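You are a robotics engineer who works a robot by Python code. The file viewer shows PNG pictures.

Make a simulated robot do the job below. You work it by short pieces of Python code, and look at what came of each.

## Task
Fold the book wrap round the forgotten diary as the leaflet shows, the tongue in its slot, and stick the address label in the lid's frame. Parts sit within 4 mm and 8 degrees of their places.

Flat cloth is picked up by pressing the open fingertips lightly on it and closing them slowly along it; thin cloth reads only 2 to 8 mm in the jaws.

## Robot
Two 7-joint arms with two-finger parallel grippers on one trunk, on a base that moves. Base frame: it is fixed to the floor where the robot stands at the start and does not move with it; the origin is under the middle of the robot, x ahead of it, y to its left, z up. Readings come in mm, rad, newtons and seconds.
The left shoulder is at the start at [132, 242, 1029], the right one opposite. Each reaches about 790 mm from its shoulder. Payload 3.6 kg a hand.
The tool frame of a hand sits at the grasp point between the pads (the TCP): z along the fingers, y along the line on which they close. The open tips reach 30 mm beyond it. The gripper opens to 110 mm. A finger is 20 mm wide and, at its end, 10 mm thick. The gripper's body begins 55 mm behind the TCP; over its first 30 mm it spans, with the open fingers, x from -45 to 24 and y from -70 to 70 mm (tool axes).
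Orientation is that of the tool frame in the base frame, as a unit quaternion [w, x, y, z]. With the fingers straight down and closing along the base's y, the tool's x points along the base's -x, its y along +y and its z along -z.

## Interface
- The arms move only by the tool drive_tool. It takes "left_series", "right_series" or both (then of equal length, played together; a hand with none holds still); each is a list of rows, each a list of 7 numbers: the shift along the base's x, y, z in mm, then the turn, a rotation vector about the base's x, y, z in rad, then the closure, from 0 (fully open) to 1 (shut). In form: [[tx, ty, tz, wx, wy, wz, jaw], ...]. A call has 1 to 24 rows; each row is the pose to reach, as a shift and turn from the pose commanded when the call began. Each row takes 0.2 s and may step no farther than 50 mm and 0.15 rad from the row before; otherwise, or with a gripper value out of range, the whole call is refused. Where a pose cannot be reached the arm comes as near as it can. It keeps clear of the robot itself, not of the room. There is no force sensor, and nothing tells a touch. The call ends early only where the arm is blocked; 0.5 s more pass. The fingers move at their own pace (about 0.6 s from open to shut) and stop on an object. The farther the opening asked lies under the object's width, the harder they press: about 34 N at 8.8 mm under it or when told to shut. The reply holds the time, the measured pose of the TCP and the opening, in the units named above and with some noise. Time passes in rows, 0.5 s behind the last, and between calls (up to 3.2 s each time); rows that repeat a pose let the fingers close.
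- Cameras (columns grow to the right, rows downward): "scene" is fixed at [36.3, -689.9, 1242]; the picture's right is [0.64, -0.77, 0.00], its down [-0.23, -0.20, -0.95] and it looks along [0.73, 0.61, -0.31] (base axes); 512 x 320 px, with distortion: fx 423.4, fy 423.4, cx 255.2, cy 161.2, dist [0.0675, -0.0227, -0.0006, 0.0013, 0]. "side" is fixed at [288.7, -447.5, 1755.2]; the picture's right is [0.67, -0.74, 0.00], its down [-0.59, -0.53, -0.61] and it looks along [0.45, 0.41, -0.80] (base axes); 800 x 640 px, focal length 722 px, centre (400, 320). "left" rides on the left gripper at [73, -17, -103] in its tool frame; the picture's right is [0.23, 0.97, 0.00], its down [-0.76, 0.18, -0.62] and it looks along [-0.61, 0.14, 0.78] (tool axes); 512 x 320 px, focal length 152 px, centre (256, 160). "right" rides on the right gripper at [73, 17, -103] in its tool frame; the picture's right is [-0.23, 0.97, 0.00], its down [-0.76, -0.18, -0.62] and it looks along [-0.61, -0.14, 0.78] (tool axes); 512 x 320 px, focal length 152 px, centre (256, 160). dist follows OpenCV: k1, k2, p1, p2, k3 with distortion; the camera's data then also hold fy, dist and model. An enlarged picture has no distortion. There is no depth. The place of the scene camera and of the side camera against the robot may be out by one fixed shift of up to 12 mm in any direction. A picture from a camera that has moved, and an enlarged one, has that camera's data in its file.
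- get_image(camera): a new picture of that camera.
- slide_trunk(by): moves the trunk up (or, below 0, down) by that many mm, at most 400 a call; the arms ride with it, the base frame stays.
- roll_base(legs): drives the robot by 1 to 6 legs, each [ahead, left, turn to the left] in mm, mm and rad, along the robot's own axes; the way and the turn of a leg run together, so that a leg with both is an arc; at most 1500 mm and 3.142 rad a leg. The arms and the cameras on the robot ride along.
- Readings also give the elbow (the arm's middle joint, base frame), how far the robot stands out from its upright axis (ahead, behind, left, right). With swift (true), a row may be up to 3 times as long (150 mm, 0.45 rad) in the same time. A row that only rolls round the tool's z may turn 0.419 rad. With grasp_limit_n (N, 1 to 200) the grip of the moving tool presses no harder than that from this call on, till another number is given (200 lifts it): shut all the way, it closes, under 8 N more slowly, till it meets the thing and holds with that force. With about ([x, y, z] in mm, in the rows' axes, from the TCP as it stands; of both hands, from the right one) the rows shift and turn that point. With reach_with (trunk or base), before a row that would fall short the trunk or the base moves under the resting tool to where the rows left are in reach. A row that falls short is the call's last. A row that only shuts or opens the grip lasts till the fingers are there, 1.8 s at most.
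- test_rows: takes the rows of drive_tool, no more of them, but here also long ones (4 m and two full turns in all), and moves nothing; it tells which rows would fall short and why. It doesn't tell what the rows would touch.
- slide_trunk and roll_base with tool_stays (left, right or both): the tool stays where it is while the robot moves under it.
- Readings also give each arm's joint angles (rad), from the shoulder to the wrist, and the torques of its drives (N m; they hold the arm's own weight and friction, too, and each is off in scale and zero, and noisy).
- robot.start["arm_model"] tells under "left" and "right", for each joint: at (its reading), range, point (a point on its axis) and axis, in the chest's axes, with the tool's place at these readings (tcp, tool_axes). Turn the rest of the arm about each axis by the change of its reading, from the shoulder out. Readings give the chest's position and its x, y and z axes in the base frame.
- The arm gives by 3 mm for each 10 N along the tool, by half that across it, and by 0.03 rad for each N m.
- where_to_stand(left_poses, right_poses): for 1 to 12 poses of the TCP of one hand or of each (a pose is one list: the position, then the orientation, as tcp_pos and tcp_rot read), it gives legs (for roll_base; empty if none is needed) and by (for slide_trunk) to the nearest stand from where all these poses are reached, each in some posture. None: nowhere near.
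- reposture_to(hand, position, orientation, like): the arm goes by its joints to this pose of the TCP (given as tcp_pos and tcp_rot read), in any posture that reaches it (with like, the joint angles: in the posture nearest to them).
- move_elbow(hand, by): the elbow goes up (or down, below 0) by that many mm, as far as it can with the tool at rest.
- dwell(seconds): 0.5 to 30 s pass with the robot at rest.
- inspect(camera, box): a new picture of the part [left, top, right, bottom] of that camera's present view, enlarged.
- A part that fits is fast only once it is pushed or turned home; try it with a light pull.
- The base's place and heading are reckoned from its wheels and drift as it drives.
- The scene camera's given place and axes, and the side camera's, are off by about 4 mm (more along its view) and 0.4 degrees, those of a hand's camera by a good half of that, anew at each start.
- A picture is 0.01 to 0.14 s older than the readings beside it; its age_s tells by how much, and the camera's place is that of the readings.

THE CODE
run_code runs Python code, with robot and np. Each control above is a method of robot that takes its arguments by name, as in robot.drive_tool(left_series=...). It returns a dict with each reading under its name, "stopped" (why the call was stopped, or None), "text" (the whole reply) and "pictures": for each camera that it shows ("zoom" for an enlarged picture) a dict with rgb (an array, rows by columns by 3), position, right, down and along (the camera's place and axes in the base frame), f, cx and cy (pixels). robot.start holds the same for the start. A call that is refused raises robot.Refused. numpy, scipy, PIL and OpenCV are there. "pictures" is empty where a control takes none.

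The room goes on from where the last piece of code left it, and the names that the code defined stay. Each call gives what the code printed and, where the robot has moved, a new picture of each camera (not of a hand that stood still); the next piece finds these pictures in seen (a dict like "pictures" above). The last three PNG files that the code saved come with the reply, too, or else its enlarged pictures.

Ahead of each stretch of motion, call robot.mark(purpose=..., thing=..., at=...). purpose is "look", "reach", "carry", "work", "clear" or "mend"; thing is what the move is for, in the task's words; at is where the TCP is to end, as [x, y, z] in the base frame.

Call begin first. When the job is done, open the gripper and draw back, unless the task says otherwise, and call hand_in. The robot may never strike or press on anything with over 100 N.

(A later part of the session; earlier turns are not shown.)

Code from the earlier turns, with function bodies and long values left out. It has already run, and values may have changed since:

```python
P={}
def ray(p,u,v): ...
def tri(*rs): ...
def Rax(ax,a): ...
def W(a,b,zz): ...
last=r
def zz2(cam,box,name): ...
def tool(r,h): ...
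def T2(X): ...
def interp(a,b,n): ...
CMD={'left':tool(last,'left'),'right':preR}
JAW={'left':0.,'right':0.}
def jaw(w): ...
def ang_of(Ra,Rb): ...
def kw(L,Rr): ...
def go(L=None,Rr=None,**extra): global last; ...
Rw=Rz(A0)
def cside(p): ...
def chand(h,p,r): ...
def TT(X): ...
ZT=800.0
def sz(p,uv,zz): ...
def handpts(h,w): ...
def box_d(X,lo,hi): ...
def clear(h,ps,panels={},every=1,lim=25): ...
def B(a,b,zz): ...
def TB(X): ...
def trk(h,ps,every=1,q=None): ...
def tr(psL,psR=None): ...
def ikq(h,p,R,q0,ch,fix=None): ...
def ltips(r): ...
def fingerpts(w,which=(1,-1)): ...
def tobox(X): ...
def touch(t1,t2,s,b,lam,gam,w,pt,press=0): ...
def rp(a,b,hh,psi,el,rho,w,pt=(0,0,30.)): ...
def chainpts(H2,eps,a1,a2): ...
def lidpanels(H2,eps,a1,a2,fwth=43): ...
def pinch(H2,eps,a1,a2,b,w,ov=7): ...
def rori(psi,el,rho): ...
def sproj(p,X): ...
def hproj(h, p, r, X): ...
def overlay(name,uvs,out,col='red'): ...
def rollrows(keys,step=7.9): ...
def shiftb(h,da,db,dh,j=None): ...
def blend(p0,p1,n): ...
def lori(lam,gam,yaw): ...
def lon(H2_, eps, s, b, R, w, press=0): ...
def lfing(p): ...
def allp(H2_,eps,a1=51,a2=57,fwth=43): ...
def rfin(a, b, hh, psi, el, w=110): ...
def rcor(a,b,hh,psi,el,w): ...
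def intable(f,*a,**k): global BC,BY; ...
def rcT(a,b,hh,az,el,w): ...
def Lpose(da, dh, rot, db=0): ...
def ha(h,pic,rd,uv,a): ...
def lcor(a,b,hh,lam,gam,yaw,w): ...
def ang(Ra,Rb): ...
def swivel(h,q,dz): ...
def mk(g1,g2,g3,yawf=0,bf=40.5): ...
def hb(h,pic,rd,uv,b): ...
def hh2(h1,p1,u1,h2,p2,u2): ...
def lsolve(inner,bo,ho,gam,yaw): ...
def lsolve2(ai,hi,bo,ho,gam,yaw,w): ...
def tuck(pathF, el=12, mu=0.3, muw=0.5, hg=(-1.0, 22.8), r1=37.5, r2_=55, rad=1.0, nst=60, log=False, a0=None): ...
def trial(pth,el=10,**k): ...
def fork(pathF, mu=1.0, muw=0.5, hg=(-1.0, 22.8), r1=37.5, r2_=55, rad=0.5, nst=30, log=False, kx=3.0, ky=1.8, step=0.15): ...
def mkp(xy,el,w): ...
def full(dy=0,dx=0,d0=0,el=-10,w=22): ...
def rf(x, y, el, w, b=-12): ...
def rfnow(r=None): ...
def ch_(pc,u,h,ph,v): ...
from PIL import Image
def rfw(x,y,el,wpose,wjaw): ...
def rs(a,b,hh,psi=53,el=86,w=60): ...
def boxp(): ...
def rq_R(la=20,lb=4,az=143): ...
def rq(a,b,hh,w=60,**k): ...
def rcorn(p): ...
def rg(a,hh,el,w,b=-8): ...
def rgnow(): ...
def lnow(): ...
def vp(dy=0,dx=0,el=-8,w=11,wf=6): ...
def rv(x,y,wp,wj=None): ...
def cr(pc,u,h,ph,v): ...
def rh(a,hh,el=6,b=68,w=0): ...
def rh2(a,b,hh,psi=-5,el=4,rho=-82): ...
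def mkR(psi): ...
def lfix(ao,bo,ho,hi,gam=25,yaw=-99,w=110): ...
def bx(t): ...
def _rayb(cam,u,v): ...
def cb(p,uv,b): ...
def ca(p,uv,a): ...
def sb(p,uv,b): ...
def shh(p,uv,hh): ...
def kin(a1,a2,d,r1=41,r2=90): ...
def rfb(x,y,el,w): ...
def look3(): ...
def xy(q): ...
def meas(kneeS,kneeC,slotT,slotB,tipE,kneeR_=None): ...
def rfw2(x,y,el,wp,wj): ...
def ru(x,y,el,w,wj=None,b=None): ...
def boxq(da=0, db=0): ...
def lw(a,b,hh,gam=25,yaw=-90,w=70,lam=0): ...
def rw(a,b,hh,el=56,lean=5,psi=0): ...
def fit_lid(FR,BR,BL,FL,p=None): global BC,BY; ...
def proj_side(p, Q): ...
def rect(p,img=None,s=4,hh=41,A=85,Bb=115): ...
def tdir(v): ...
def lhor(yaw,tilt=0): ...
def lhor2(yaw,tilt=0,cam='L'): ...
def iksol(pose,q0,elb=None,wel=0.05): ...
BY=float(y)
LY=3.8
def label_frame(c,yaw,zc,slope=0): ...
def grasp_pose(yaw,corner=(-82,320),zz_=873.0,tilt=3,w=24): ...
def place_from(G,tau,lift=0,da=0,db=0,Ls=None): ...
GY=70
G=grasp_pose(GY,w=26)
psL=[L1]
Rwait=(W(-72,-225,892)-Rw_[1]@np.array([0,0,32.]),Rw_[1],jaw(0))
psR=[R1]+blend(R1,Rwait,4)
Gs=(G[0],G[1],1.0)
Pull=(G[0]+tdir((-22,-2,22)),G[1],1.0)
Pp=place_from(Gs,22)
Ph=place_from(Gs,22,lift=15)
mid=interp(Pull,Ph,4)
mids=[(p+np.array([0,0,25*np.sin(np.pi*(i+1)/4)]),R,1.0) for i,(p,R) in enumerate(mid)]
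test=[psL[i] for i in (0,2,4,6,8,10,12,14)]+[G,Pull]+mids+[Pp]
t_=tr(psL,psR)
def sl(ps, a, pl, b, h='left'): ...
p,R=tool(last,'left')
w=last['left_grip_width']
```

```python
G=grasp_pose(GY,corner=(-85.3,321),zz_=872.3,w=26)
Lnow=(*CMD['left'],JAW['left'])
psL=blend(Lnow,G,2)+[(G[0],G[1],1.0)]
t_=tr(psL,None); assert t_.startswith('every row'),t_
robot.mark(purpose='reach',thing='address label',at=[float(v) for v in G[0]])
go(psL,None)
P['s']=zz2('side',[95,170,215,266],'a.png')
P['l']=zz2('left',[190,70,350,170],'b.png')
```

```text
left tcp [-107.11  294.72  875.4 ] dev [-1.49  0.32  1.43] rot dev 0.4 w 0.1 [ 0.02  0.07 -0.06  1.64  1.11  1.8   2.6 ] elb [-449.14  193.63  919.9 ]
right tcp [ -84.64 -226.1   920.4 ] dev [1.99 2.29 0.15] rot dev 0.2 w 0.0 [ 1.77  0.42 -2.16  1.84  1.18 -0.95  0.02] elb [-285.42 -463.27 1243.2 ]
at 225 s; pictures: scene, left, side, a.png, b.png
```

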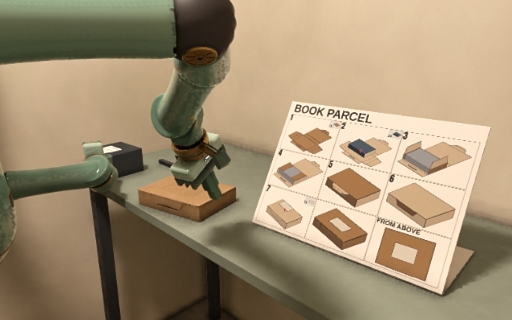

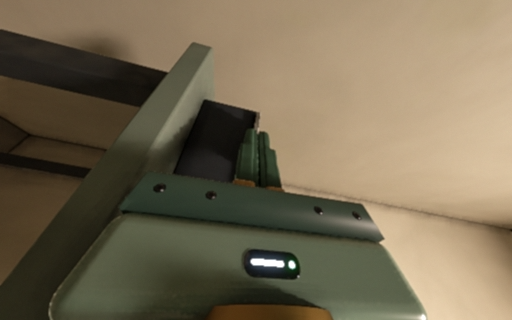

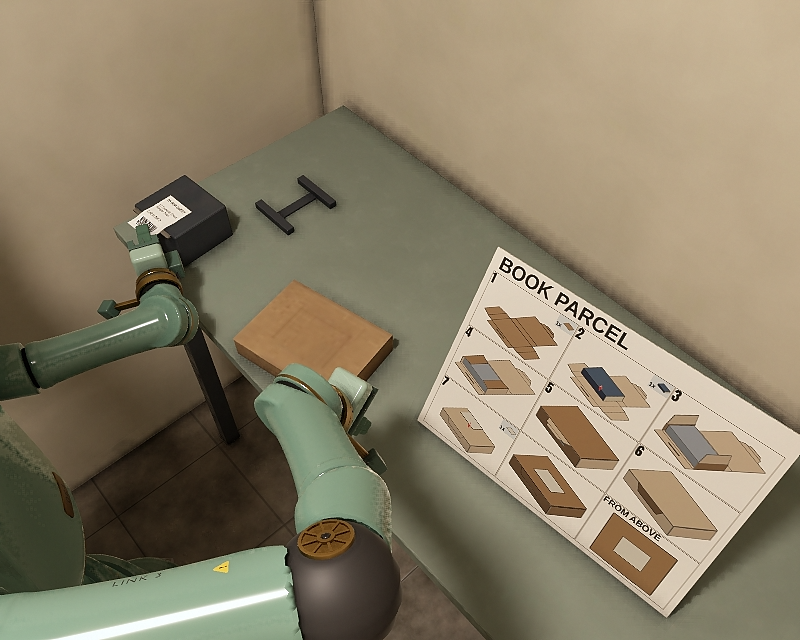

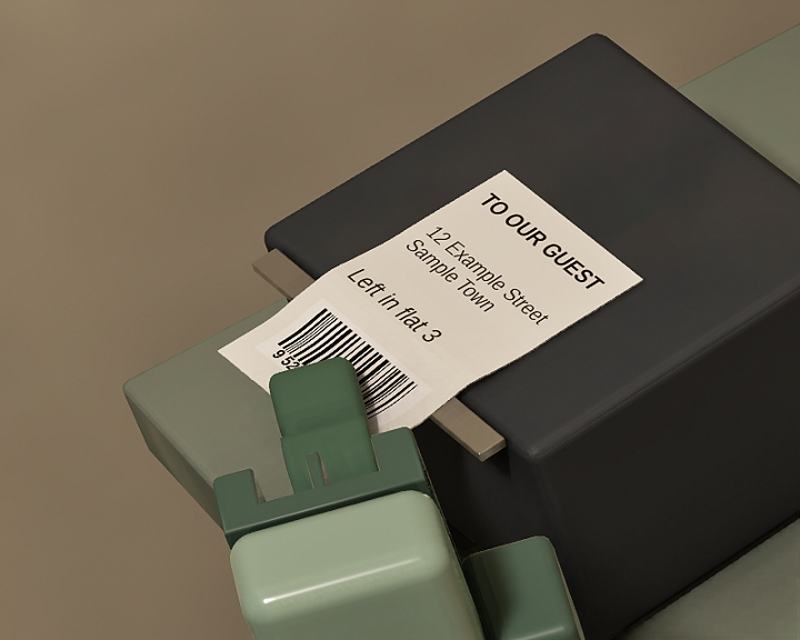

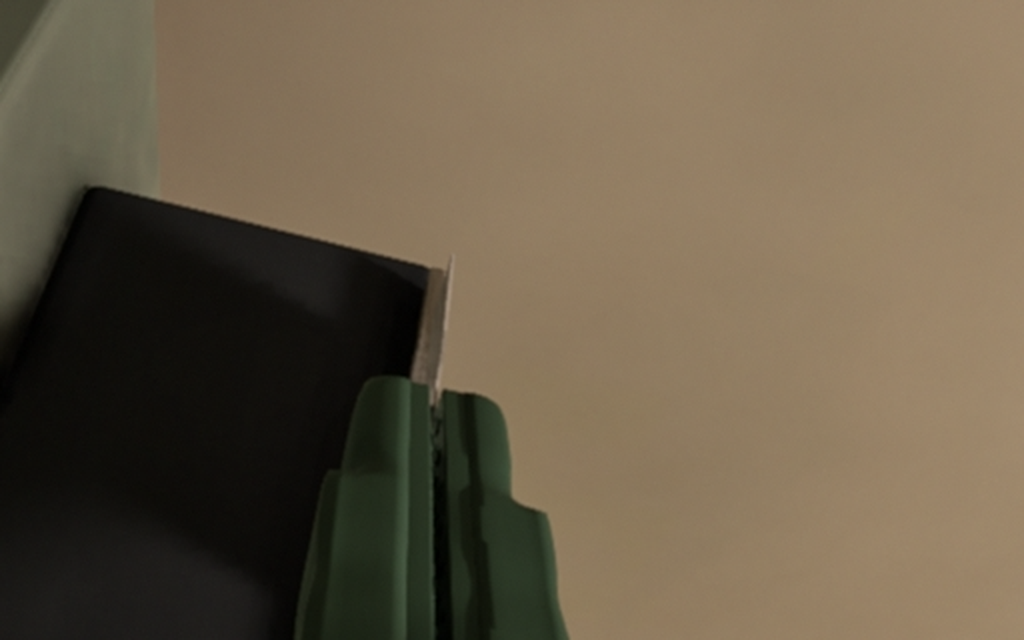

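```python
Gc=(*CMD['left'],1.0)
far0=W(-14.4,329.7,875.6); axl=tdir((-np.sin(np.radians(LY)),np.cos(np.radians(LY)),0))
def peel(t,lift=0,back=0):
    Rr=Rax(axl,t); return (far0+Rr@(Gc[0]-far0)+np.array([0,0,lift])-back*tdir((1,0.07,0)),Rr@Gc[1],1.0)
psL=[peel(6),peel(13),peel(20)]
print([np.round(T2(p[0]+p[1][:,2]*32)) for p in psL])
t_=tr(psL,None); assert t_.startswith('every row'),t_
clear('left',psL,{},lim=20)
robot.mark(purpose='work',thing='address label (peel it off the dispenser)',at=[float(v) for v in psL[-1][0]])
go(psL,None)
P['s']=zz2('side',[95,160,215,256],'a.png')
P['l']=zz2('left',[170,70,330,170],'b.png')
P['c']=zz2('scene',[70,125,150,175],'c.png')
```

```text
[array([-95., 324., 881.]), array([-93., 325., 890.]), array([-91., 325., 900.])]
0 [-105.29  294.41  883.74] f+/disp 9 f-/disp 8
1 [-103.6   294.53  895.02] f+/disp 14 f-/disp 10
2 [-100.56  294.73  906.01] f-/disp 15
left tcp [-100.15  295.4   907.6 ] dev [0.42 0.68 1.59] rot dev 0.3 w 0.1 [ 0.05 -0.03  0.04  1.8   1.21  1.75  2.07] elb [-443.85  160.39  919.6 ]
right tcp [ -84.65 -226.    920.4 ] dev [1.98 2.39 0.15] rot dev 0.2 w 0.0 [ 1.77  0.42 -2.16  1.84  1.18 -0.95  0.02] elb [-285.42 -463.27 1243.2 ]
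at 226 s; pictures: scene, left, side, a.png, b.png, c.png
```

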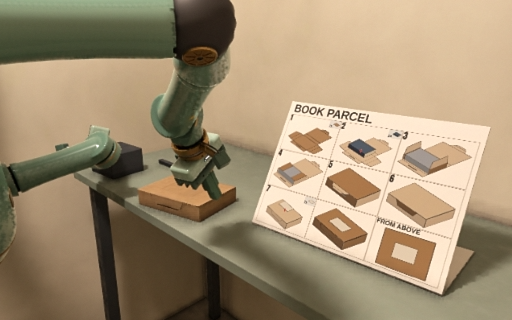

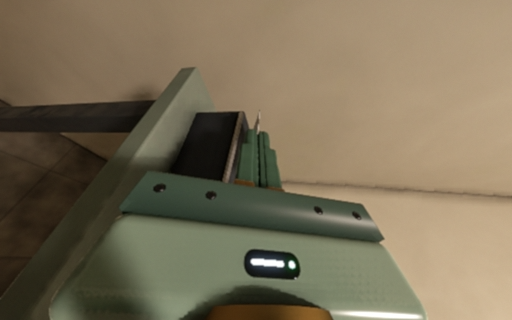

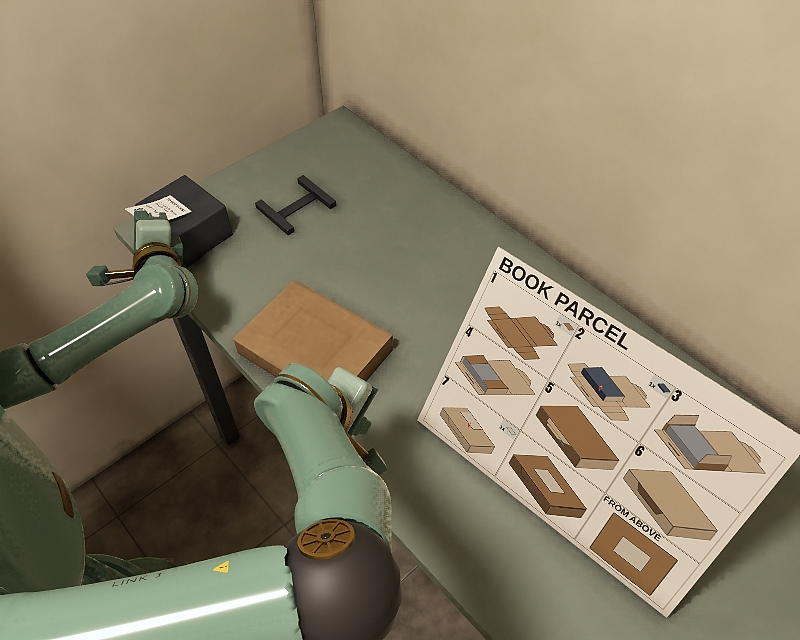

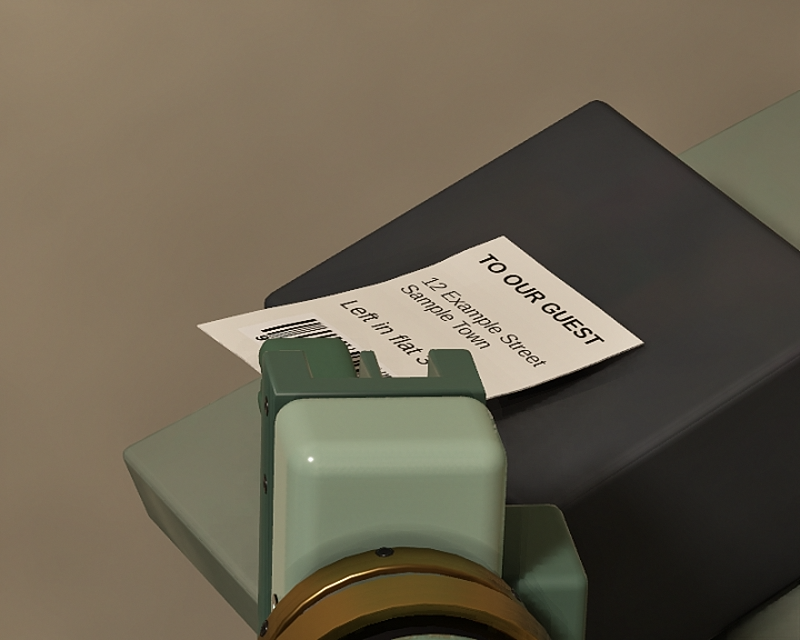

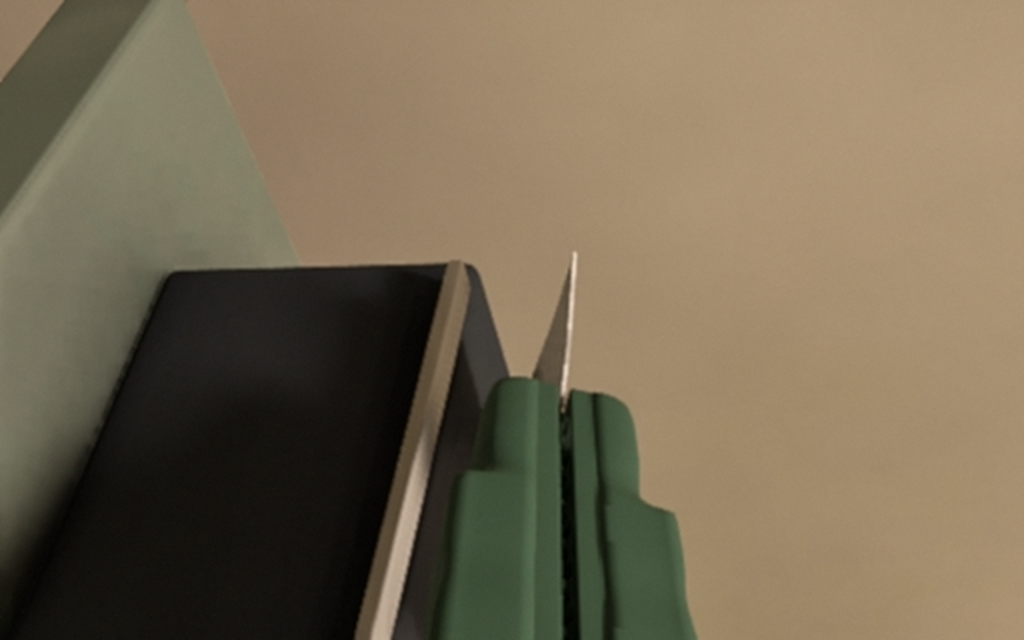

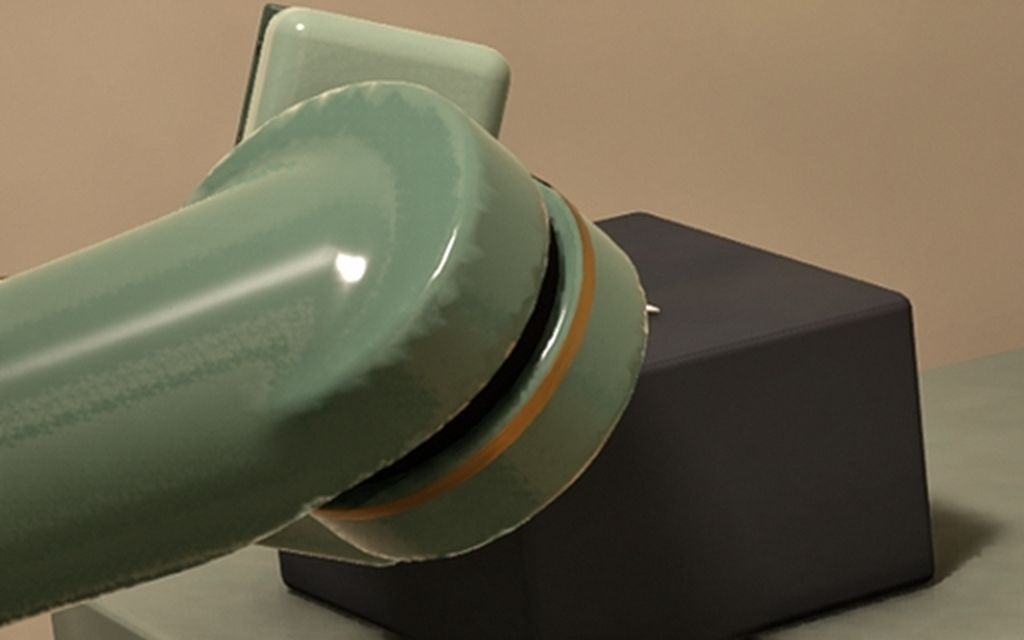

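```python
psL=[peel(20,9,3),peel(20,22,9)]
t_=tr(psL,None); assert t_.startswith('every row'),t_
go(psL,None)
P['s']=zz2('side',[95,150,215,246],'a.png')
P['l']=zz2('left',[170,70,330,170],'b.png')
P['c']=zz2('scene',[70,115,150,165],'c.png')
```

```text
left tcp [-109.93  294.74  928.4 ] dev [-0.37  0.64  0.39] rot dev 0.2 w 0.1 [ 0.04 -0.06  0.05  1.9   1.2   1.75  2.  ] elb [-451.17  155.14  919.5 ]
right tcp [ -84.74 -226.11  920.5 ] dev [1.89 2.28 0.25] rot dev 0.2 w 0.0 [ 1.77  0.42 -2.16  1.84  1.18 -0.95  0.02] elb [-285.42 -463.27 1243.2 ]
at 227 s; pictures: scene, left, side, a.png, b.png, c.png
```

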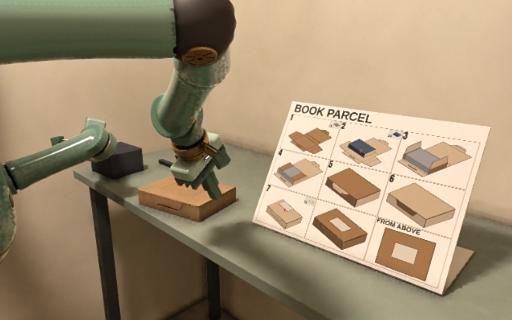

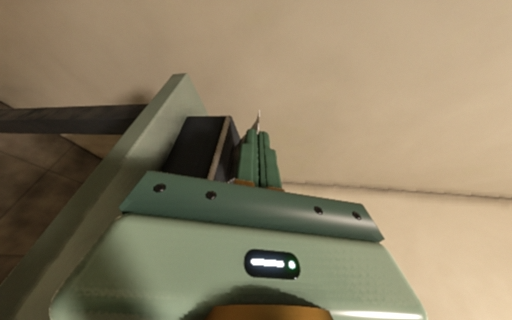

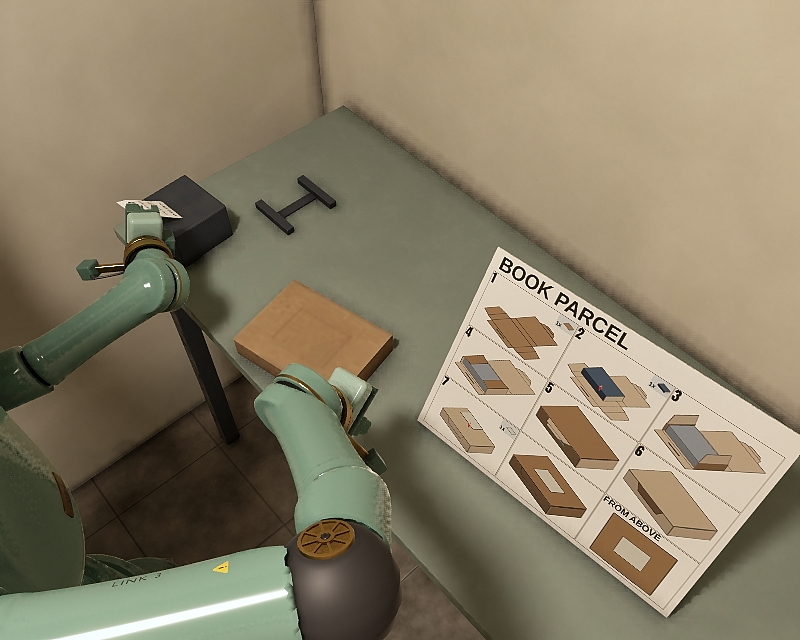

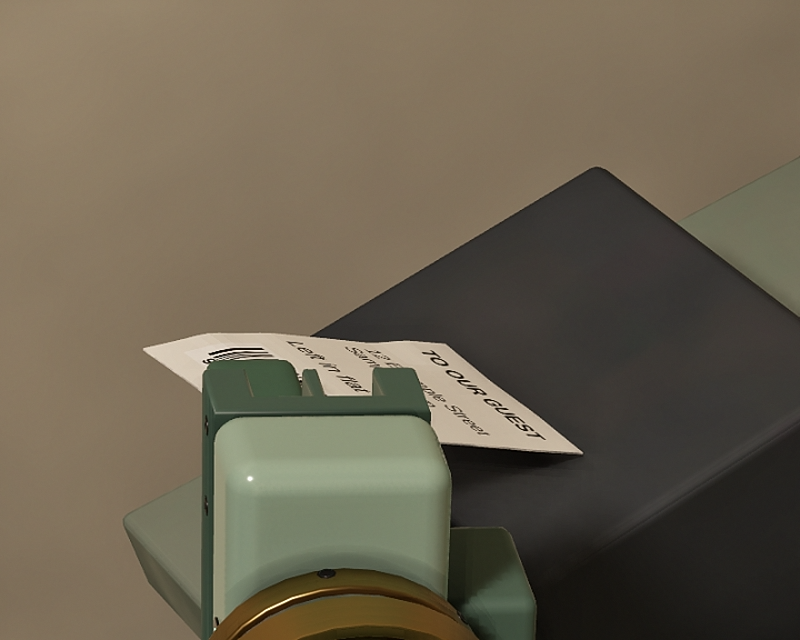

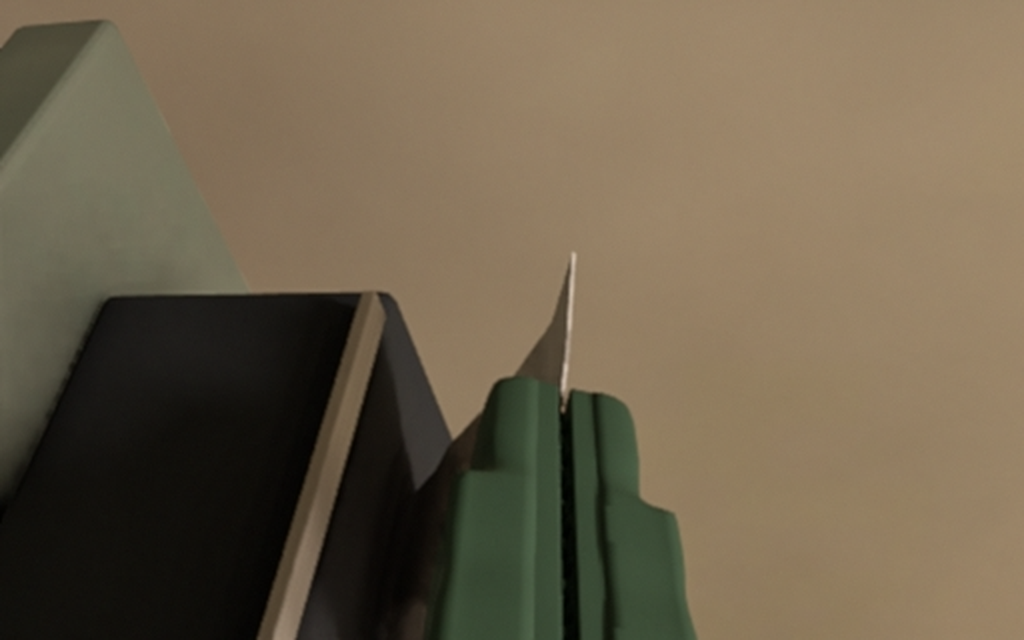

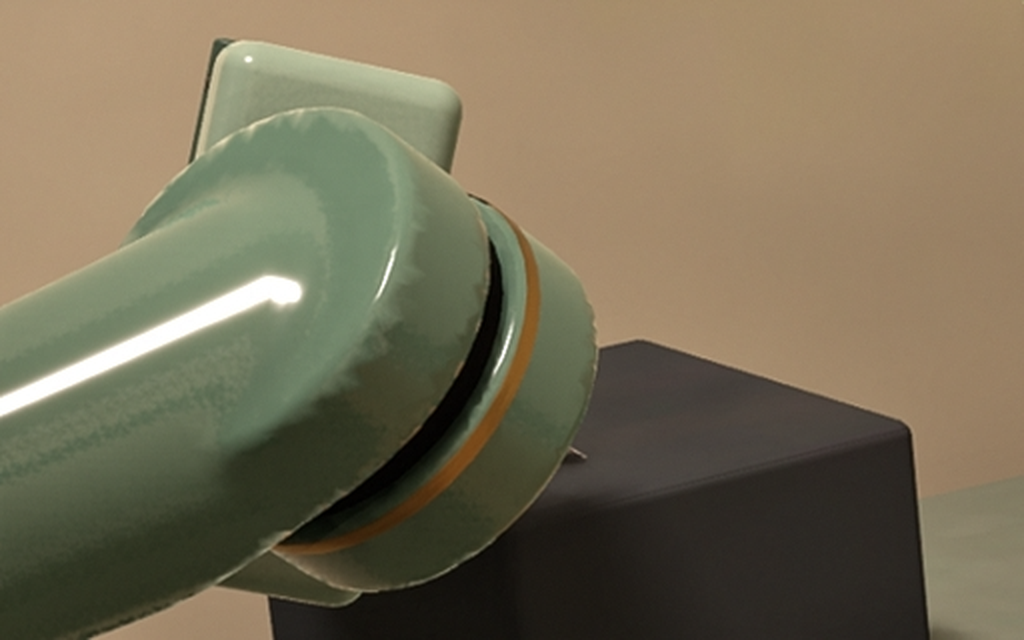

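```python
print('far corners on dispenser',sz(P['s'],(444,344),875.8),sz(P['s'],(583,454),875.8))
pG=G[0]+Rw@np.array([-1.49,0.32,1.43]); RG=G[1]
n_t=RG.T@(W(-103.2,323.7,873.4)-pG); n_t[1]=0
u_t=RG.T@tdir((np.cos(np.radians(LY)),np.sin(np.radians(LY)),0)); u_t[1]=0; u_t/=np.linalg.norm(u_t)
w_t=np.array([0,1.,0]); v_t=np.cross(w_t,u_t); print(n_t,u_t,v_t)
LT=np.array([u_t,v_t,w_t]).T
def lab(a,b,hh,tau,dyaw=0,droll=0):
    # near edge's middle at box (a,b,h); label runs towards -b and down by tau
    R1=Rw@Rax([0,0,1.],BY-90+dyaw)@Rax([0,1.,0],tau)@Rax([1.,0,0],droll); R=R1@LT.T
    return W(*B(a,b,ZT+hh))-R@n_t,R,1.0
def labnow():
    p,R=tool(last,'left'); return np.round(tobox(np.array([p+R@(n_t+k*30*v_t) for k in (1,0,-1)])),1)
Hov=lab(-0.5,20,130,20); Lnow=(*CMD['left'],1.0)
L1=(Lnow[0]+tdir((-14,-8,22)),Lnow[1],1.0)
N=int(np.ceil(max(ang_of(L1[1],Hov[1])/0.14,np.linalg.norm(Hov[0]-L1[0])/38))); print(N,T2(Hov[0]))
psL=[L1]+[(p+tdir((-12*np.sin(np.pi*(i+1)/N),0,10*np.sin(np.pi*(i+1)/N))),R,1.0) for i,(p,R) in enumerate(interp(L1,Hov,N))]
print(tr(psL,None)); q=trk('left',psL,every=2); clear('left',psL,boxq(),lim=40)
Fin=lab(-0.5,40,65,22); clear('left',[Fin],boxq(),lim=40)
def handdist(pl,pr):
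    A=np.concatenate([X@pl[1].T+pl[0] for X in handpts('left',110*(1-pl[2])).values()]); Bq=np.concatenate([X@pr[1].T+pr[0] for X in handpts('right',110*(1-pr[2])).values()])
    from scipy.spatial import cKDTree
    return round(float(cKDTree(A).query(Bq)[0].min()),1)
print([handdist(p,(*CMD['right'],1.0)) for p in psL[-4:]])
```

```text
far corners on dispenser [-36.83 356.37 875.8 ] [-31.67 297.32 875.8 ]
[ 6.23  0.   28.65] [-0.92  0.    0.4 ] [ 0.4  -0.    0.92]
11 [-42.65 -10.21 932.  ]
every row is in reach
l 0 err 0.0 [ 0.01 -0.1   0.05  1.99  1.17  1.75  1.92] elb [-460.49  144.63  921.78] wr [-180.44  108.32  985.58]
l 2 err 0.0 [-0.08 -0.05 -0.13  2.07  1.26  1.64  1.96] elb [-485.59  159.45  922.31] wr [-216.2    74.84  986.23]
l 4 err 0.0 [-0.12  0.02 -0.28  2.11  1.36  1.53  1.99] elb [-494.87  181.02  923.19] wr [-243.19   51.96  984.93]
l 6 err 0.0 [-0.1   0.11 -0.41  2.11  1.5   1.41  2.03] elb [-486.79  204.95  923.75] wr [-257.51   37.59  980.63]
l 8 err 0.0 [-0.04  0.21 -0.52  2.07  1.66  1.27  2.08] elb [-462.55  227.24  925.21] wr [-256.98   29.11  973.18]
l 10 err 0.0 [ 0.07  0.3  -0.62  1.99  1.86  1.09  2.14] elb [-425.81  244.07  929.81] wr [-241.35   23.47  963.46]
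l 11 err 0.0 [ 0.14  0.33 -0.66  1.94  1.96  0.98  2.18] elb [-404.33  249.26  933.84] wr [-228.29   20.71  958.24]
0 [-123.56  286.1   950.01] 
1 [-119.59  259.16  951.19] 
2 [-115.34  232.22  952.14] 
3 [-110.57  205.29  952.65] 
4 [-105.06  178.35  952.55] 
5 [-98.66 151.41 951.72] 
6 [-91.31 124.47 950.08] 
7 [-82.99  97.54 947.64] 
8 [-73.79  70.6  944.47] 
9 [-63.85  43.66 940.68] 
10 [-53.39  16.73 936.45] 
11 [-42.65 -10.21 932.  ] body/box 35
0 [-47.14   9.2  867.19] f+/diary 24 f+/box 18 f-/diary 15 f-/box 9 body/table 10 body/diary 32 body/box 0
[190.9, 176.5, 160.3, 143.1]
at 227 s; pictures: scene, side
```

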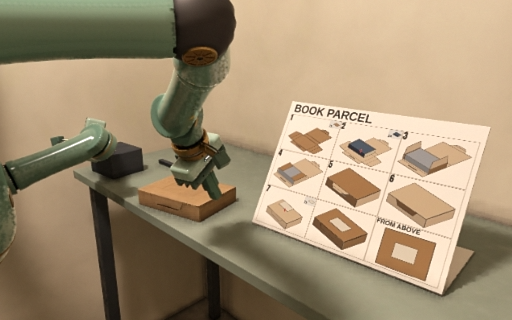

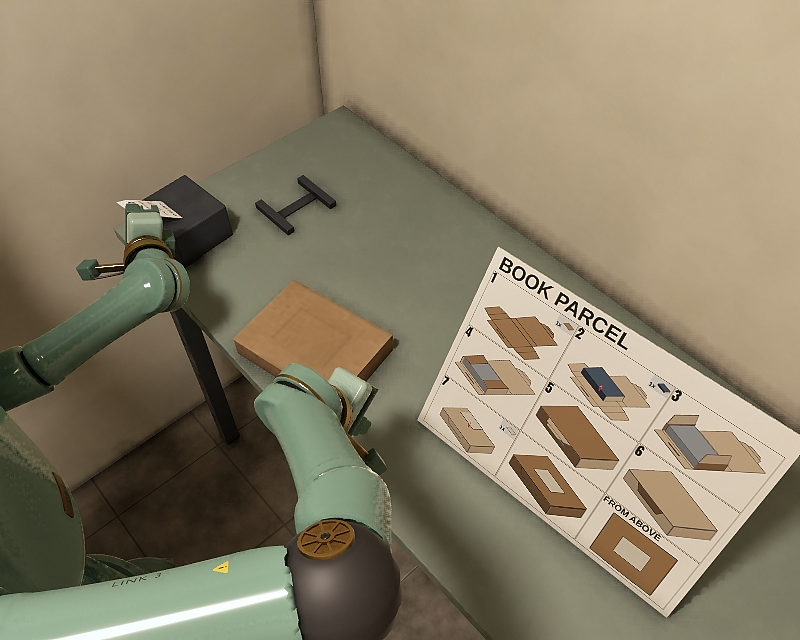

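```python
def projc(cam,X):
    d=np.array(X)-np.array(cam['position']); zc=d@np.array(cam['along'])
    return np.round([cam['cx']+cam['f']*(d@np.array(cam['right']))/zc,cam['cy']+cam['f']*(d@np.array(cam['down']))/zc,zc])
ims={k:robot.get_image(camera=k)['pictures'][k] for k in ('side','scene','right','left')}
for k,c in ims.items(): print(k,[projc(c,W(*x)).tolist() for x in ((-370,300,950),(-370,300,1200),(-370,430,950),(-450,300,950))])
Image.fromarray(ims['right']['rgb']).resize((1024,640),Image.LANCZOS).save('a.png')
print([k for k in P.keys()])
```

```text
side [[-21.0, 292.0, 1044.0], [-120.0, 155.0, 846.0], [-56.0, 243.0, 1103.0], [-77.0, 321.0, 1012.0]]
scene [[-14.0, 150.0, 1034.0], [-35.0, 44.0, 958.0], [-27.0, 141.0, 1123.0], [-53.0, 157.0, 981.0]]
right [[357.0, 349.0, 381.0], [350.0, 588.0, 225.0], [339.0, 342.0, 472.0], [396.0, 374.0, 354.0]]
left [[284.0, 422.0, -89.0], [6.0, 316.0, -139.0], [233.0, 2223.0, -19.0], [283.0, 354.0, -155.0]]
['s1', 's2', 'c1', 'c2', 'c3', 'c4', 'w', 't', 'f', 'fr', 'fs', 'fc', 'fr2', 'fr3', 'L0', 'R0', 'L1', 'R1', 'lab_side', 'lab_left', 'R2', 'c5', 's5', 'R3', 'R4', 'c6', 'R5', 'L2', 'L3', 'L4', 'R6', 'L6', 'R7', 'R8', 'L8', 'c8', 'c9', 'c10', 'c11', 'R9', 'L9', 'c12', 'c13', 'c14', 'c15', 's15', 'R15', 'L15', 'c16', 's16', 'R17', 'L17', 's17', 'R18', 'R19', 's19', 'c19', 'L19', 'c20', 'c21', 'R21', 'c22', 'R22', 'c23', 'R23', 's23', 'c24', 'R24', 's24', 'L25', 's25', 'c25', 'L26', 'L27', 'c27', 'c28', 'c29', 's29', 'R29', 'R30', 'R31', 'c31', 'R32', 'c33', 'R33', 'c34', 'R34', 's34', 'L34', 'c35', 'R35', 'R36', 's36', 'L36', 'R37', 's37', 'c38', 'R38', 's38', 'c39', 's39', 's40', 'L40', 'R41', 's41', 'c41', 'R42', 's42', 'c42', 's', 'c', 'l', 'r', 'r2', 'lf', 'lf2', 'l2', 'r3', 's3', 's4']
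at 227 s; pictures: a.png
```

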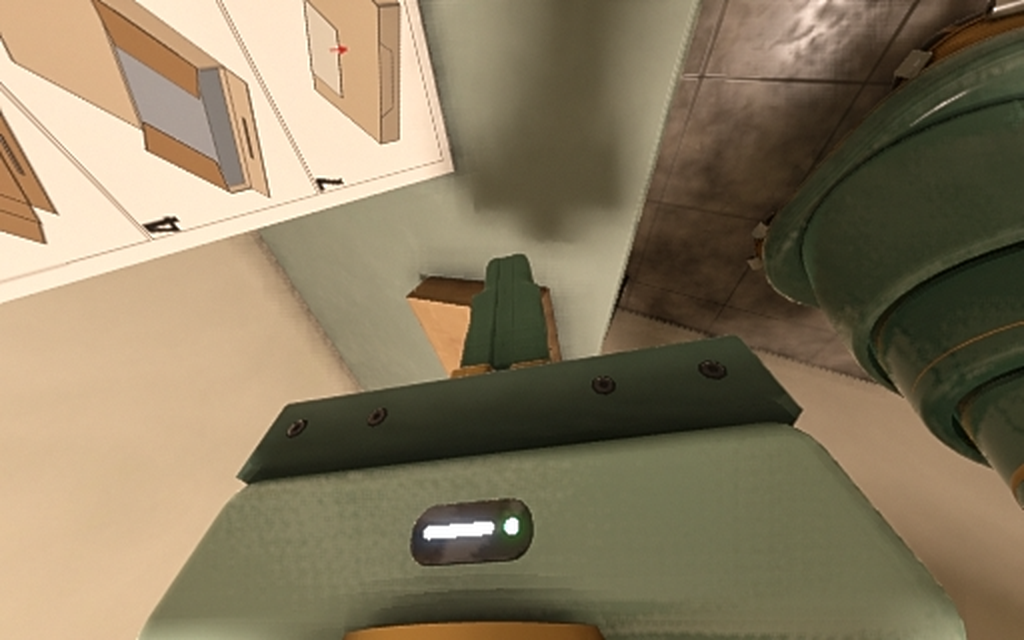

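```python
X_=W(-370,300,950); cand=[]
for k,c in P.items():
    try:
        u=projc(c,X_); hgt,wid=c['rgb'].shape[:2]
        if u[2]>0 and 0<u[0]<wid and 0<u[1]<hgt: cand.append(k); print(k,u,c['f'],np.round(T2(c['position'])))
    except Exception as e: pass
for k,c in robot.start['pictures'].items(): print('start',k,projc(c,X_))
for k,v in list(globals().items()):
    if isinstance(v,dict) and 'rgb' in v and 'position' in v:
        u=projc(v,X_); hgt,wid=v['rgb'].shape[:2]
        if u[2]>0 and 0<u[0]<wid and 0<u[1]<hgt: print('var',k,u,v['f'])
```

```text
L0 [347. 167. 218.] 304.6 [-396.  223. 1188.]
L1 [231. 111. 218.] 203.1 [-396.  223. 1188.]
R4 [370. 249. 364.] 152.3 [-231. -171. 1054.]
L2 [191.  97. 218.] 232.1 [-397.  223. 1188.]
start scene [ -14.  150. 1034.]
start right [643.  33. 181.]
start left [301.  83. 218.]
start side [ -21.  292. 1044.]
at 227 s; pictures: none, as the robot has not moved
```

```python
from PIL import ImageDraw
def mark_img(c,name,pts):
    im=Image.fromarray(c['rgb']).resize((1024,640),Image.LANCZOS); d=ImageDraw.Draw(im)
    for x in pts:
        u=projc(c,W(*x))
        if u[2]>0: d.ellipse([2*u[0]-4,2*u[1]-4,2*u[0]+4,2*u[1]+4],outline=(255,0,0)); d.text((2*u[0]+6,2*u[1]),str(x),fill=(255,255,0))
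    im.save(name)
pts=((-370,300,950),(-370,430,950),(-450,300,950),(-370,300,1100),(-370,430,0))
mark_img(robot.start['pictures']['left'],'a.png',pts); mark_img(P['R4'],'b.png',pts)
```

```text
at 227 s; pictures: a.png, b.png
```

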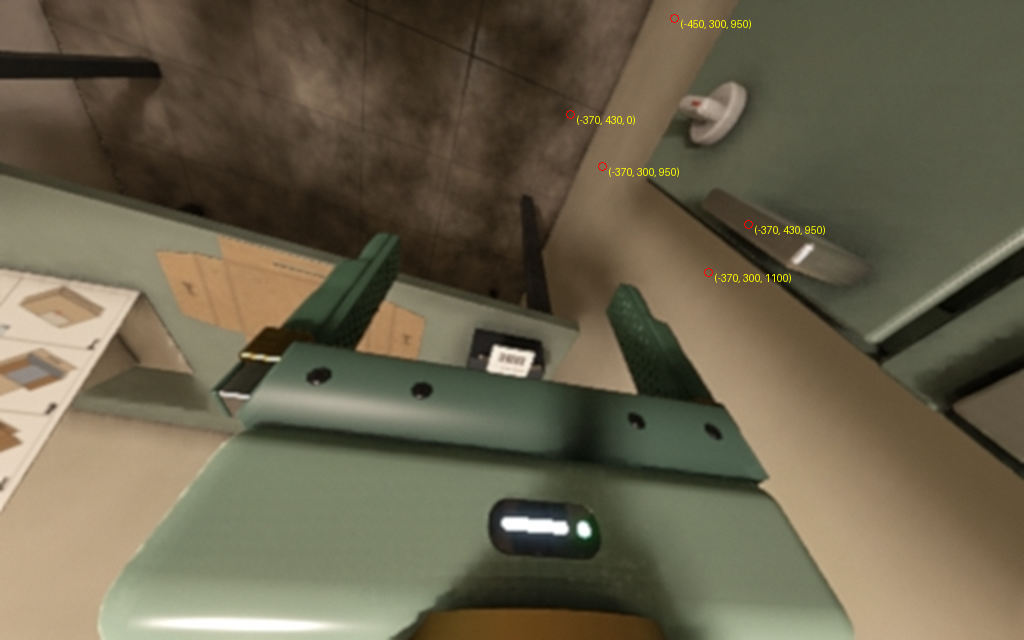

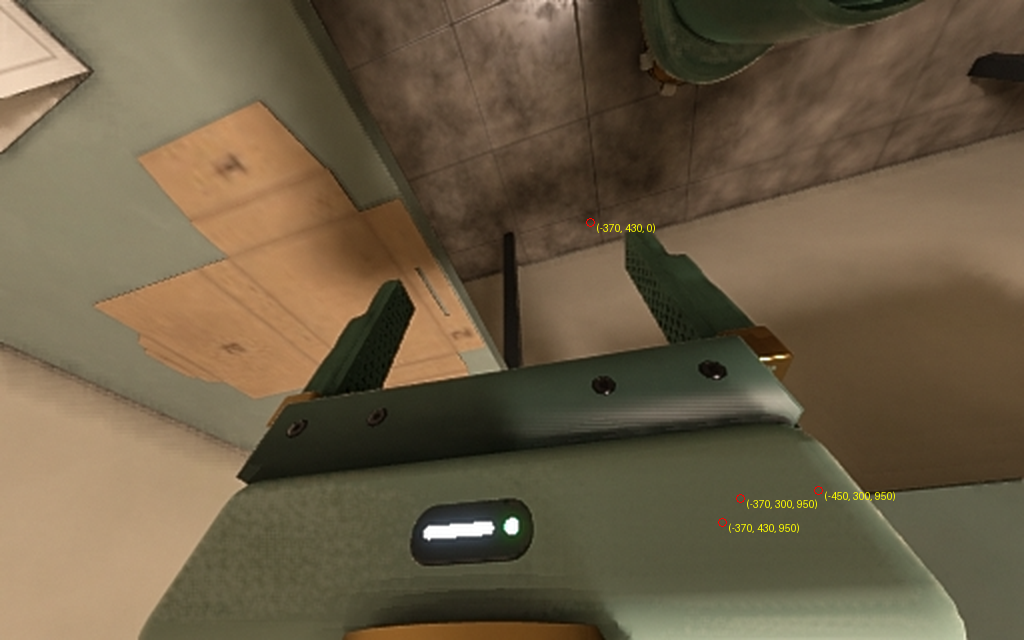

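```python
def rayT(c,u,v):
    o,d=ray(c,u/2,v/2); o1=T2(o); return o1,(T2(o+1000*d)-o1)/1000
cL=robot.start['pictures']['left']; o1,d1=rayT(cL,648,180)
o2,e1=rayT(P['R4'],865,492); _,e2=rayT(P['R4'],1020,480); nn=np.cross(e1,e2)
s_=((o2-o1)@nn)/(d1@nn); Cc=o1+s_*d1; print('corner',np.round(Cc))
for nm,uv in (('knob',(683,105)),('knob foot',(722,112)),('handle',(715,195)),('handle2',(860,275))):
    o,d=rayT(cL,*uv); print(nm,np.round(o+d*(Cc[1]-o[1])/d[1]),np.round(o+d*(Cc[1]-25-o[1])/d[1]))
```

```text
corner [-372.  338.  946.]
knob [-420.  338.  934.] [-415.  313.  989.]
knob foot [-420.  338.  984.] [-415.  313. 1028.]
handle [-385.  338. 1024.] [-387.  313. 1060.]
handle2 [-386.  338. 1107.] [-388.  313. 1125.]
at 227 s; pictures: none, as the robot has not moved
```

```python
def gaps(pose,h='left'):
    out={}
    for n,X in handpts(h,110*(1-pose[2])).items():
        Y=tobox(X@pose[1].T+pose[0]); 
        out[n]=round(float(box_d(Y,[-76.5,-101,0],[75,101,41.3])),1)
    Yt=np.array([T2(x) for x in handpts(h,0)['body']@pose[1].T+pose[0]]); out['table']=round(float(box_d(Yt,[-115,-900,770],[430,430,800])),1)
    return out
for hh,tau in ((70,18),(74,18),(74,22),(78,22),(78,26),(82,26),(82,30)):
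    p_=lab(-0.5,37,hh,tau); print(hh,tau,gaps(p_),gaps((p_[0],p_[1],jaw(14)))['f-'])
```

```text
70 18 {'f+': 23.9, 'f-': 13.4, 'body': 0.0, 'cam': 50.2, 'table': 12.9} 6.7
74 18 {'f+': 27.9, 'f-': 17.4, 'body': 0.0, 'cam': 52.1, 'table': 16.9} 10.7
74 22 {'f+': 26.9, 'f-': 17.3, 'body': 0.0, 'cam': 56.3, 'table': 18.8} 10.8
78 22 {'f+': 30.9, 'f-': 21.3, 'body': 0.0, 'cam': 58.8, 'table': 22.8} 14.8
78 26 {'f+': 29.9, 'f-': 21.0, 'body': 0.2, 'cam': 63.6, 'table': 24.9} 14.7
82 26 {'f+': 33.9, 'f-': 25.0, 'body': 1.1, 'cam': 66.5, 'table': 28.9} 18.7
82 30 {'f+': 33.0, 'f-': 24.3, 'body': 3.4, 'cam': 71.6, 'table': 31.3} 18.3
at 227 s; pictures: none, as the robot has not moved
```

```python
def worst(pose):
    X=handpts('left',0)['body']; Y=tobox(X@pose[1].T+pose[0])
    d=np.maximum(np.maximum(np.array([-76.5,-101,0])-Y,Y-np.array([75,101,41.3])),-1e9); pen=d.max(1); i=np.argsort(pen)[:3]
    return [(X[k].round().tolist(),Y[k].round().tolist(),round(float(pen[k]),1)) for k in i]
for args in ((74,22,0),(82,30,0),(78,26,8),(78,26,-8)):
    p_=lab(-0.5,37,args[0],args[1],droll=args[2]); print(args,np.round(Rw.T@p_[1][:,2],2),worst(p_))
```

```text
(74, 22, 0) [ 0.98 -0.16 -0.15] [([14.0, -62.0, -55.0], [-74.0, 98.0, 32.0], -2.6), ([14.0, -52.0, -55.0], [-74.0, 95.0, 41.0], -0.5), ([5.0, -62.0, -55.0], [-78.0, 90.0, 29.0], 1.1)]
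(82, 30, 0) [ 0.97 -0.13 -0.2 ] [([5.0, -62.0, -55.0], [-78.0, 96.0, 45.0], 3.2), ([-5.0, -62.0, -55.0], [-81.0, 88.0, 40.0], 5.0), ([-5.0, -52.0, -55.0], [-81.0, 84.0, 48.0], 7.1)]
(78, 26, 8) [ 0.98 -0.2  -0.06] [([5.0, -52.0, -55.0], [-70.0, 94.0, 36.0], -5.4), ([-5.0, -62.0, -55.0], [-72.0, 90.0, 23.0], -4.4), ([5.0, -62.0, -55.0], [-68.0, 98.0, 27.0], -3.3)]
(78, 26, -8) [ 0.95 -0.09 -0.29] [([14.0, -62.0, -55.0], [-82.0, 96.0, 50.0], 8.7), ([5.0, -62.0, -55.0], [-86.0, 88.0, 47.0], 9.0), ([-5.0, -52.0, -55.0], [-88.0, 76.0, 52.0], 11.5)]
at 227 s; pictures: none, as the robot has not moved
```

```python
for args in ((78,26,-4),(80,28,-3),(84,30,-2),(86,32,0),(84,35,0),(80,35,0),(76,35,0),(76,40,0),(72,40,0)):
    p_=lab(-0.5,36,args[0],args[1],droll=args[2]); print(args,gaps(p_),gaps((p_[0],p_[1],jaw(12)))['f-'])
```

```text
(78, 26, -4) {'f+': 30.3, 'f-': 21.3, 'body': 4.0, 'cam': 66.2, 'table': 30.6} 15.9
(80, 28, -3) {'f+': 31.7, 'f-': 22.9, 'body': 5.1, 'cam': 69.4, 'table': 32.3} 17.6
(84, 30, -2) {'f+': 35.2, 'f-': 26.5, 'body': 7.8, 'cam': 74.3, 'table': 36.0} 21.3
(86, 32, 0) {'f+': 36.5, 'f-': 28.1, 'body': 6.8, 'cam': 77.0, 'table': 36.6} 23.0
(84, 35, 0) {'f+': 33.9, 'f-': 25.7, 'body': 7.4, 'cam': 79.3, 'table': 36.7} 20.8
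(80, 35, 0) {'f+': 29.9, 'f-': 21.7, 'body': 5.2, 'cam': 75.9, 'table': 32.7} 16.8
(76, 35, 0) {'f+': 25.9, 'f-': 17.7, 'body': 2.7, 'cam': 72.6, 'table': 28.7} 12.8
(76, 40, 0) {'f+': 24.8, 'f-': 17.1, 'body': 5.5, 'cam': 78.9, 'table': 32.4} 12.5
(72, 40, 0) {'f+': 20.8, 'f-': 13.1, 'body': 4.2, 'cam': 75.4, 'table': 28.4} 8.5
at 227 s; pictures: none, as the robot has not moved
```

```python
t_=tr(psL,None); assert t_.startswith('every row'),t_
robot.mark(purpose='carry',thing='address label',at=[float(v) for v in psL[-1][0]])
go(psL,None)
def look4():
    P['s']=zz2('side',[235,255,385,375],'a.png')
    P['c']=zz2('scene',[140,150,236,210],'b.png')
    P['l']=zz2('left',[150,60,342,180],'c.png')
    print(labnow())
look4()
```

```text
left tcp [-42.53  -9.41 933.6 ] dev [0.13 0.8  1.6 ] rot dev 0.2 w 0.1 [ 0.16  0.35 -0.69  1.95  1.95  1.02  2.19] elb [-397.84  254.26  936.8 ]
right tcp [ -84.76 -225.91  920.5 ] dev [1.87 2.48 0.25] rot dev 0.2 w 0.0 [ 1.77  0.42 -2.16  1.84  1.18 -0.95  0.02] elb [-285.42 -463.27 1243.2 ]
[[ 29.8  20.9 131.7]
 [ -0.2  20.8 131.7]
 [-30.2  20.8 131.6]]
at 230 s; pictures: scene, left, side, a.png, b.png, c.png
```

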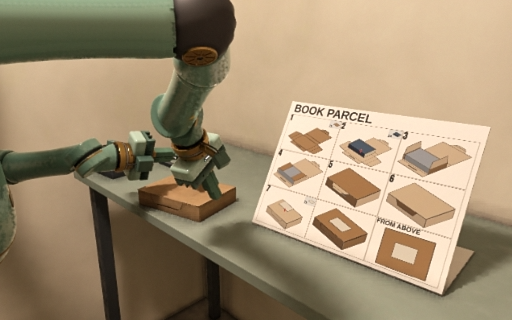

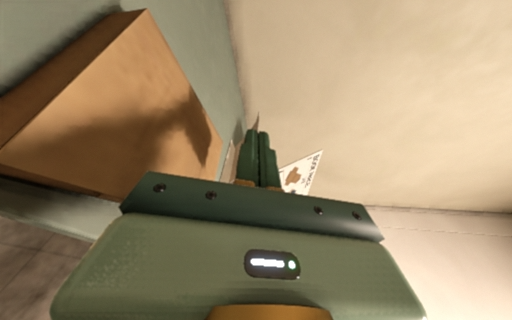

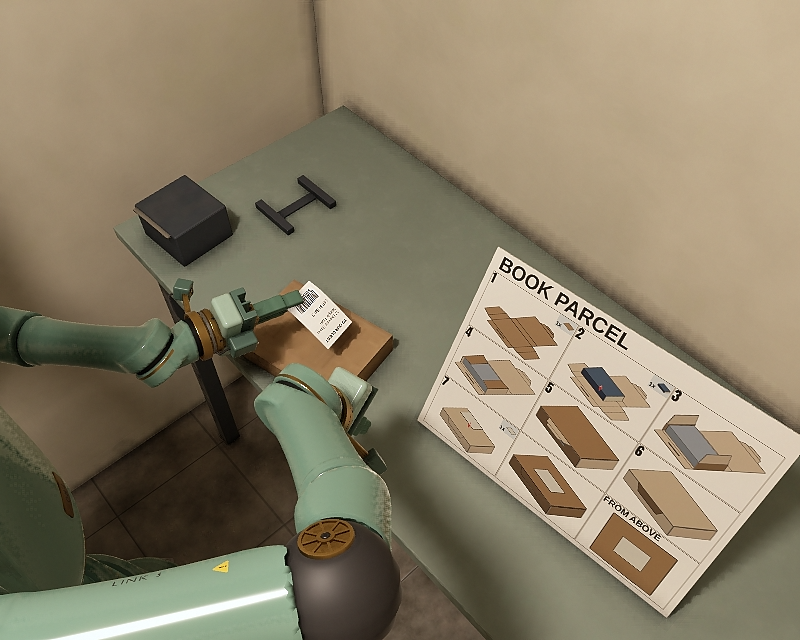

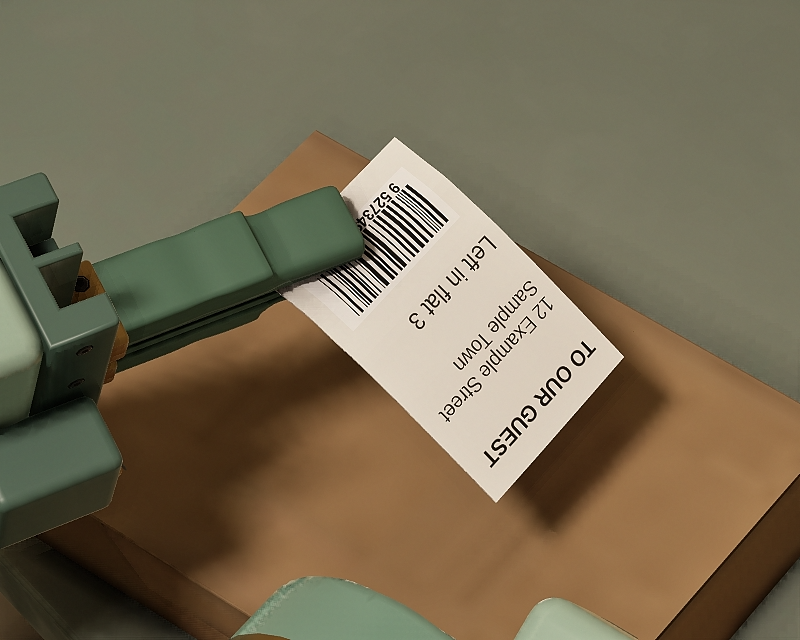

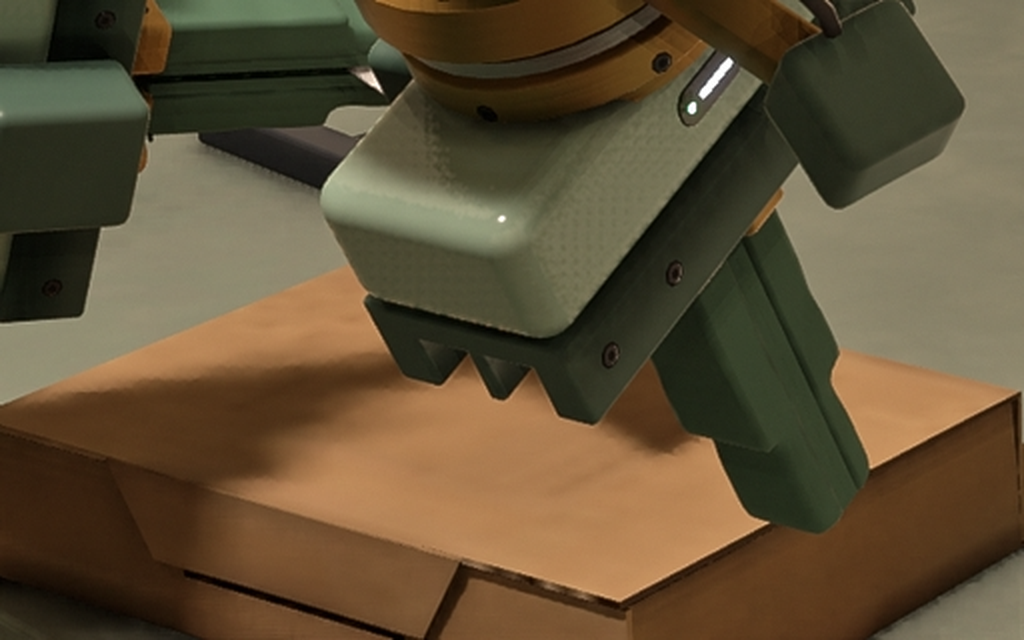

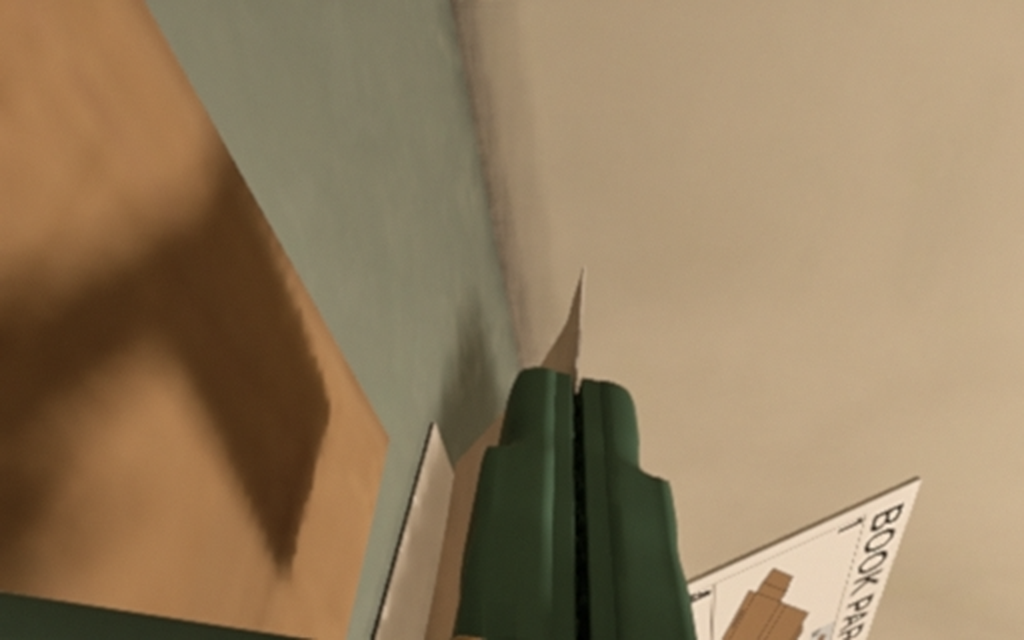

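```python
def slb(a,b):
    x,e=sl(P['s'],a,P['l'],b); return bx(x),e
print('near back',slb((394,137),(583,268)),'far back',slb((624,356),(455,460)))
def sa(p,uv,a):
    o_,d_=_rayb(cside(p),uv[0],uv[1]); return np.round(o_+d_*(a-o_[0])/d_[0],1)
print('near by h',shh(P['s'],(394,137),131.7),shh(P['s'],(278,291),131.7))
for hh in (76,80,84): print('far by h',hh,shh(P['s'],(624,356),hh),shh(P['s'],(497,502),hh))
print('lid BL',shh(P['s'],(317,131),41))
P['s2']=zz2('side',[225,265,405,409],'a.png')
r_=robot.inspect(camera='left',box=[0,0,256,200])['pictures']['zoom']; P['l2']=r_; Image.fromarray(r_['rgb']).resize((r_['rgb'].shape[1]*2,r_['rgb'].shape[0]*2),Image.LANCZOS).save('b.png'); print(r_['rgb'].shape)
```

```text
near back (array([ 30.5,  22.5, 132.3]), np.float64(0.3)) far back (array([ 33.8, -52.3,  85.1]), np.float64(0.4))
near by h [ 31.2  23.1 131.7] [-29.2  14.4 131.7]
far by h 76 [ 38.7 -48.   76. ] [-21.9 -49.7  76. ]
far by h 80 [ 36.4 -50.   80. ] [-24.  -51.6  80. ]
far by h 84 [ 34.1 -52.   84. ] [-26.  -53.6  84. ]
lid BL [ 74.4 100.2  41. ]
(320, 512, 3)
at 230 s; pictures: a.png, b.png
```

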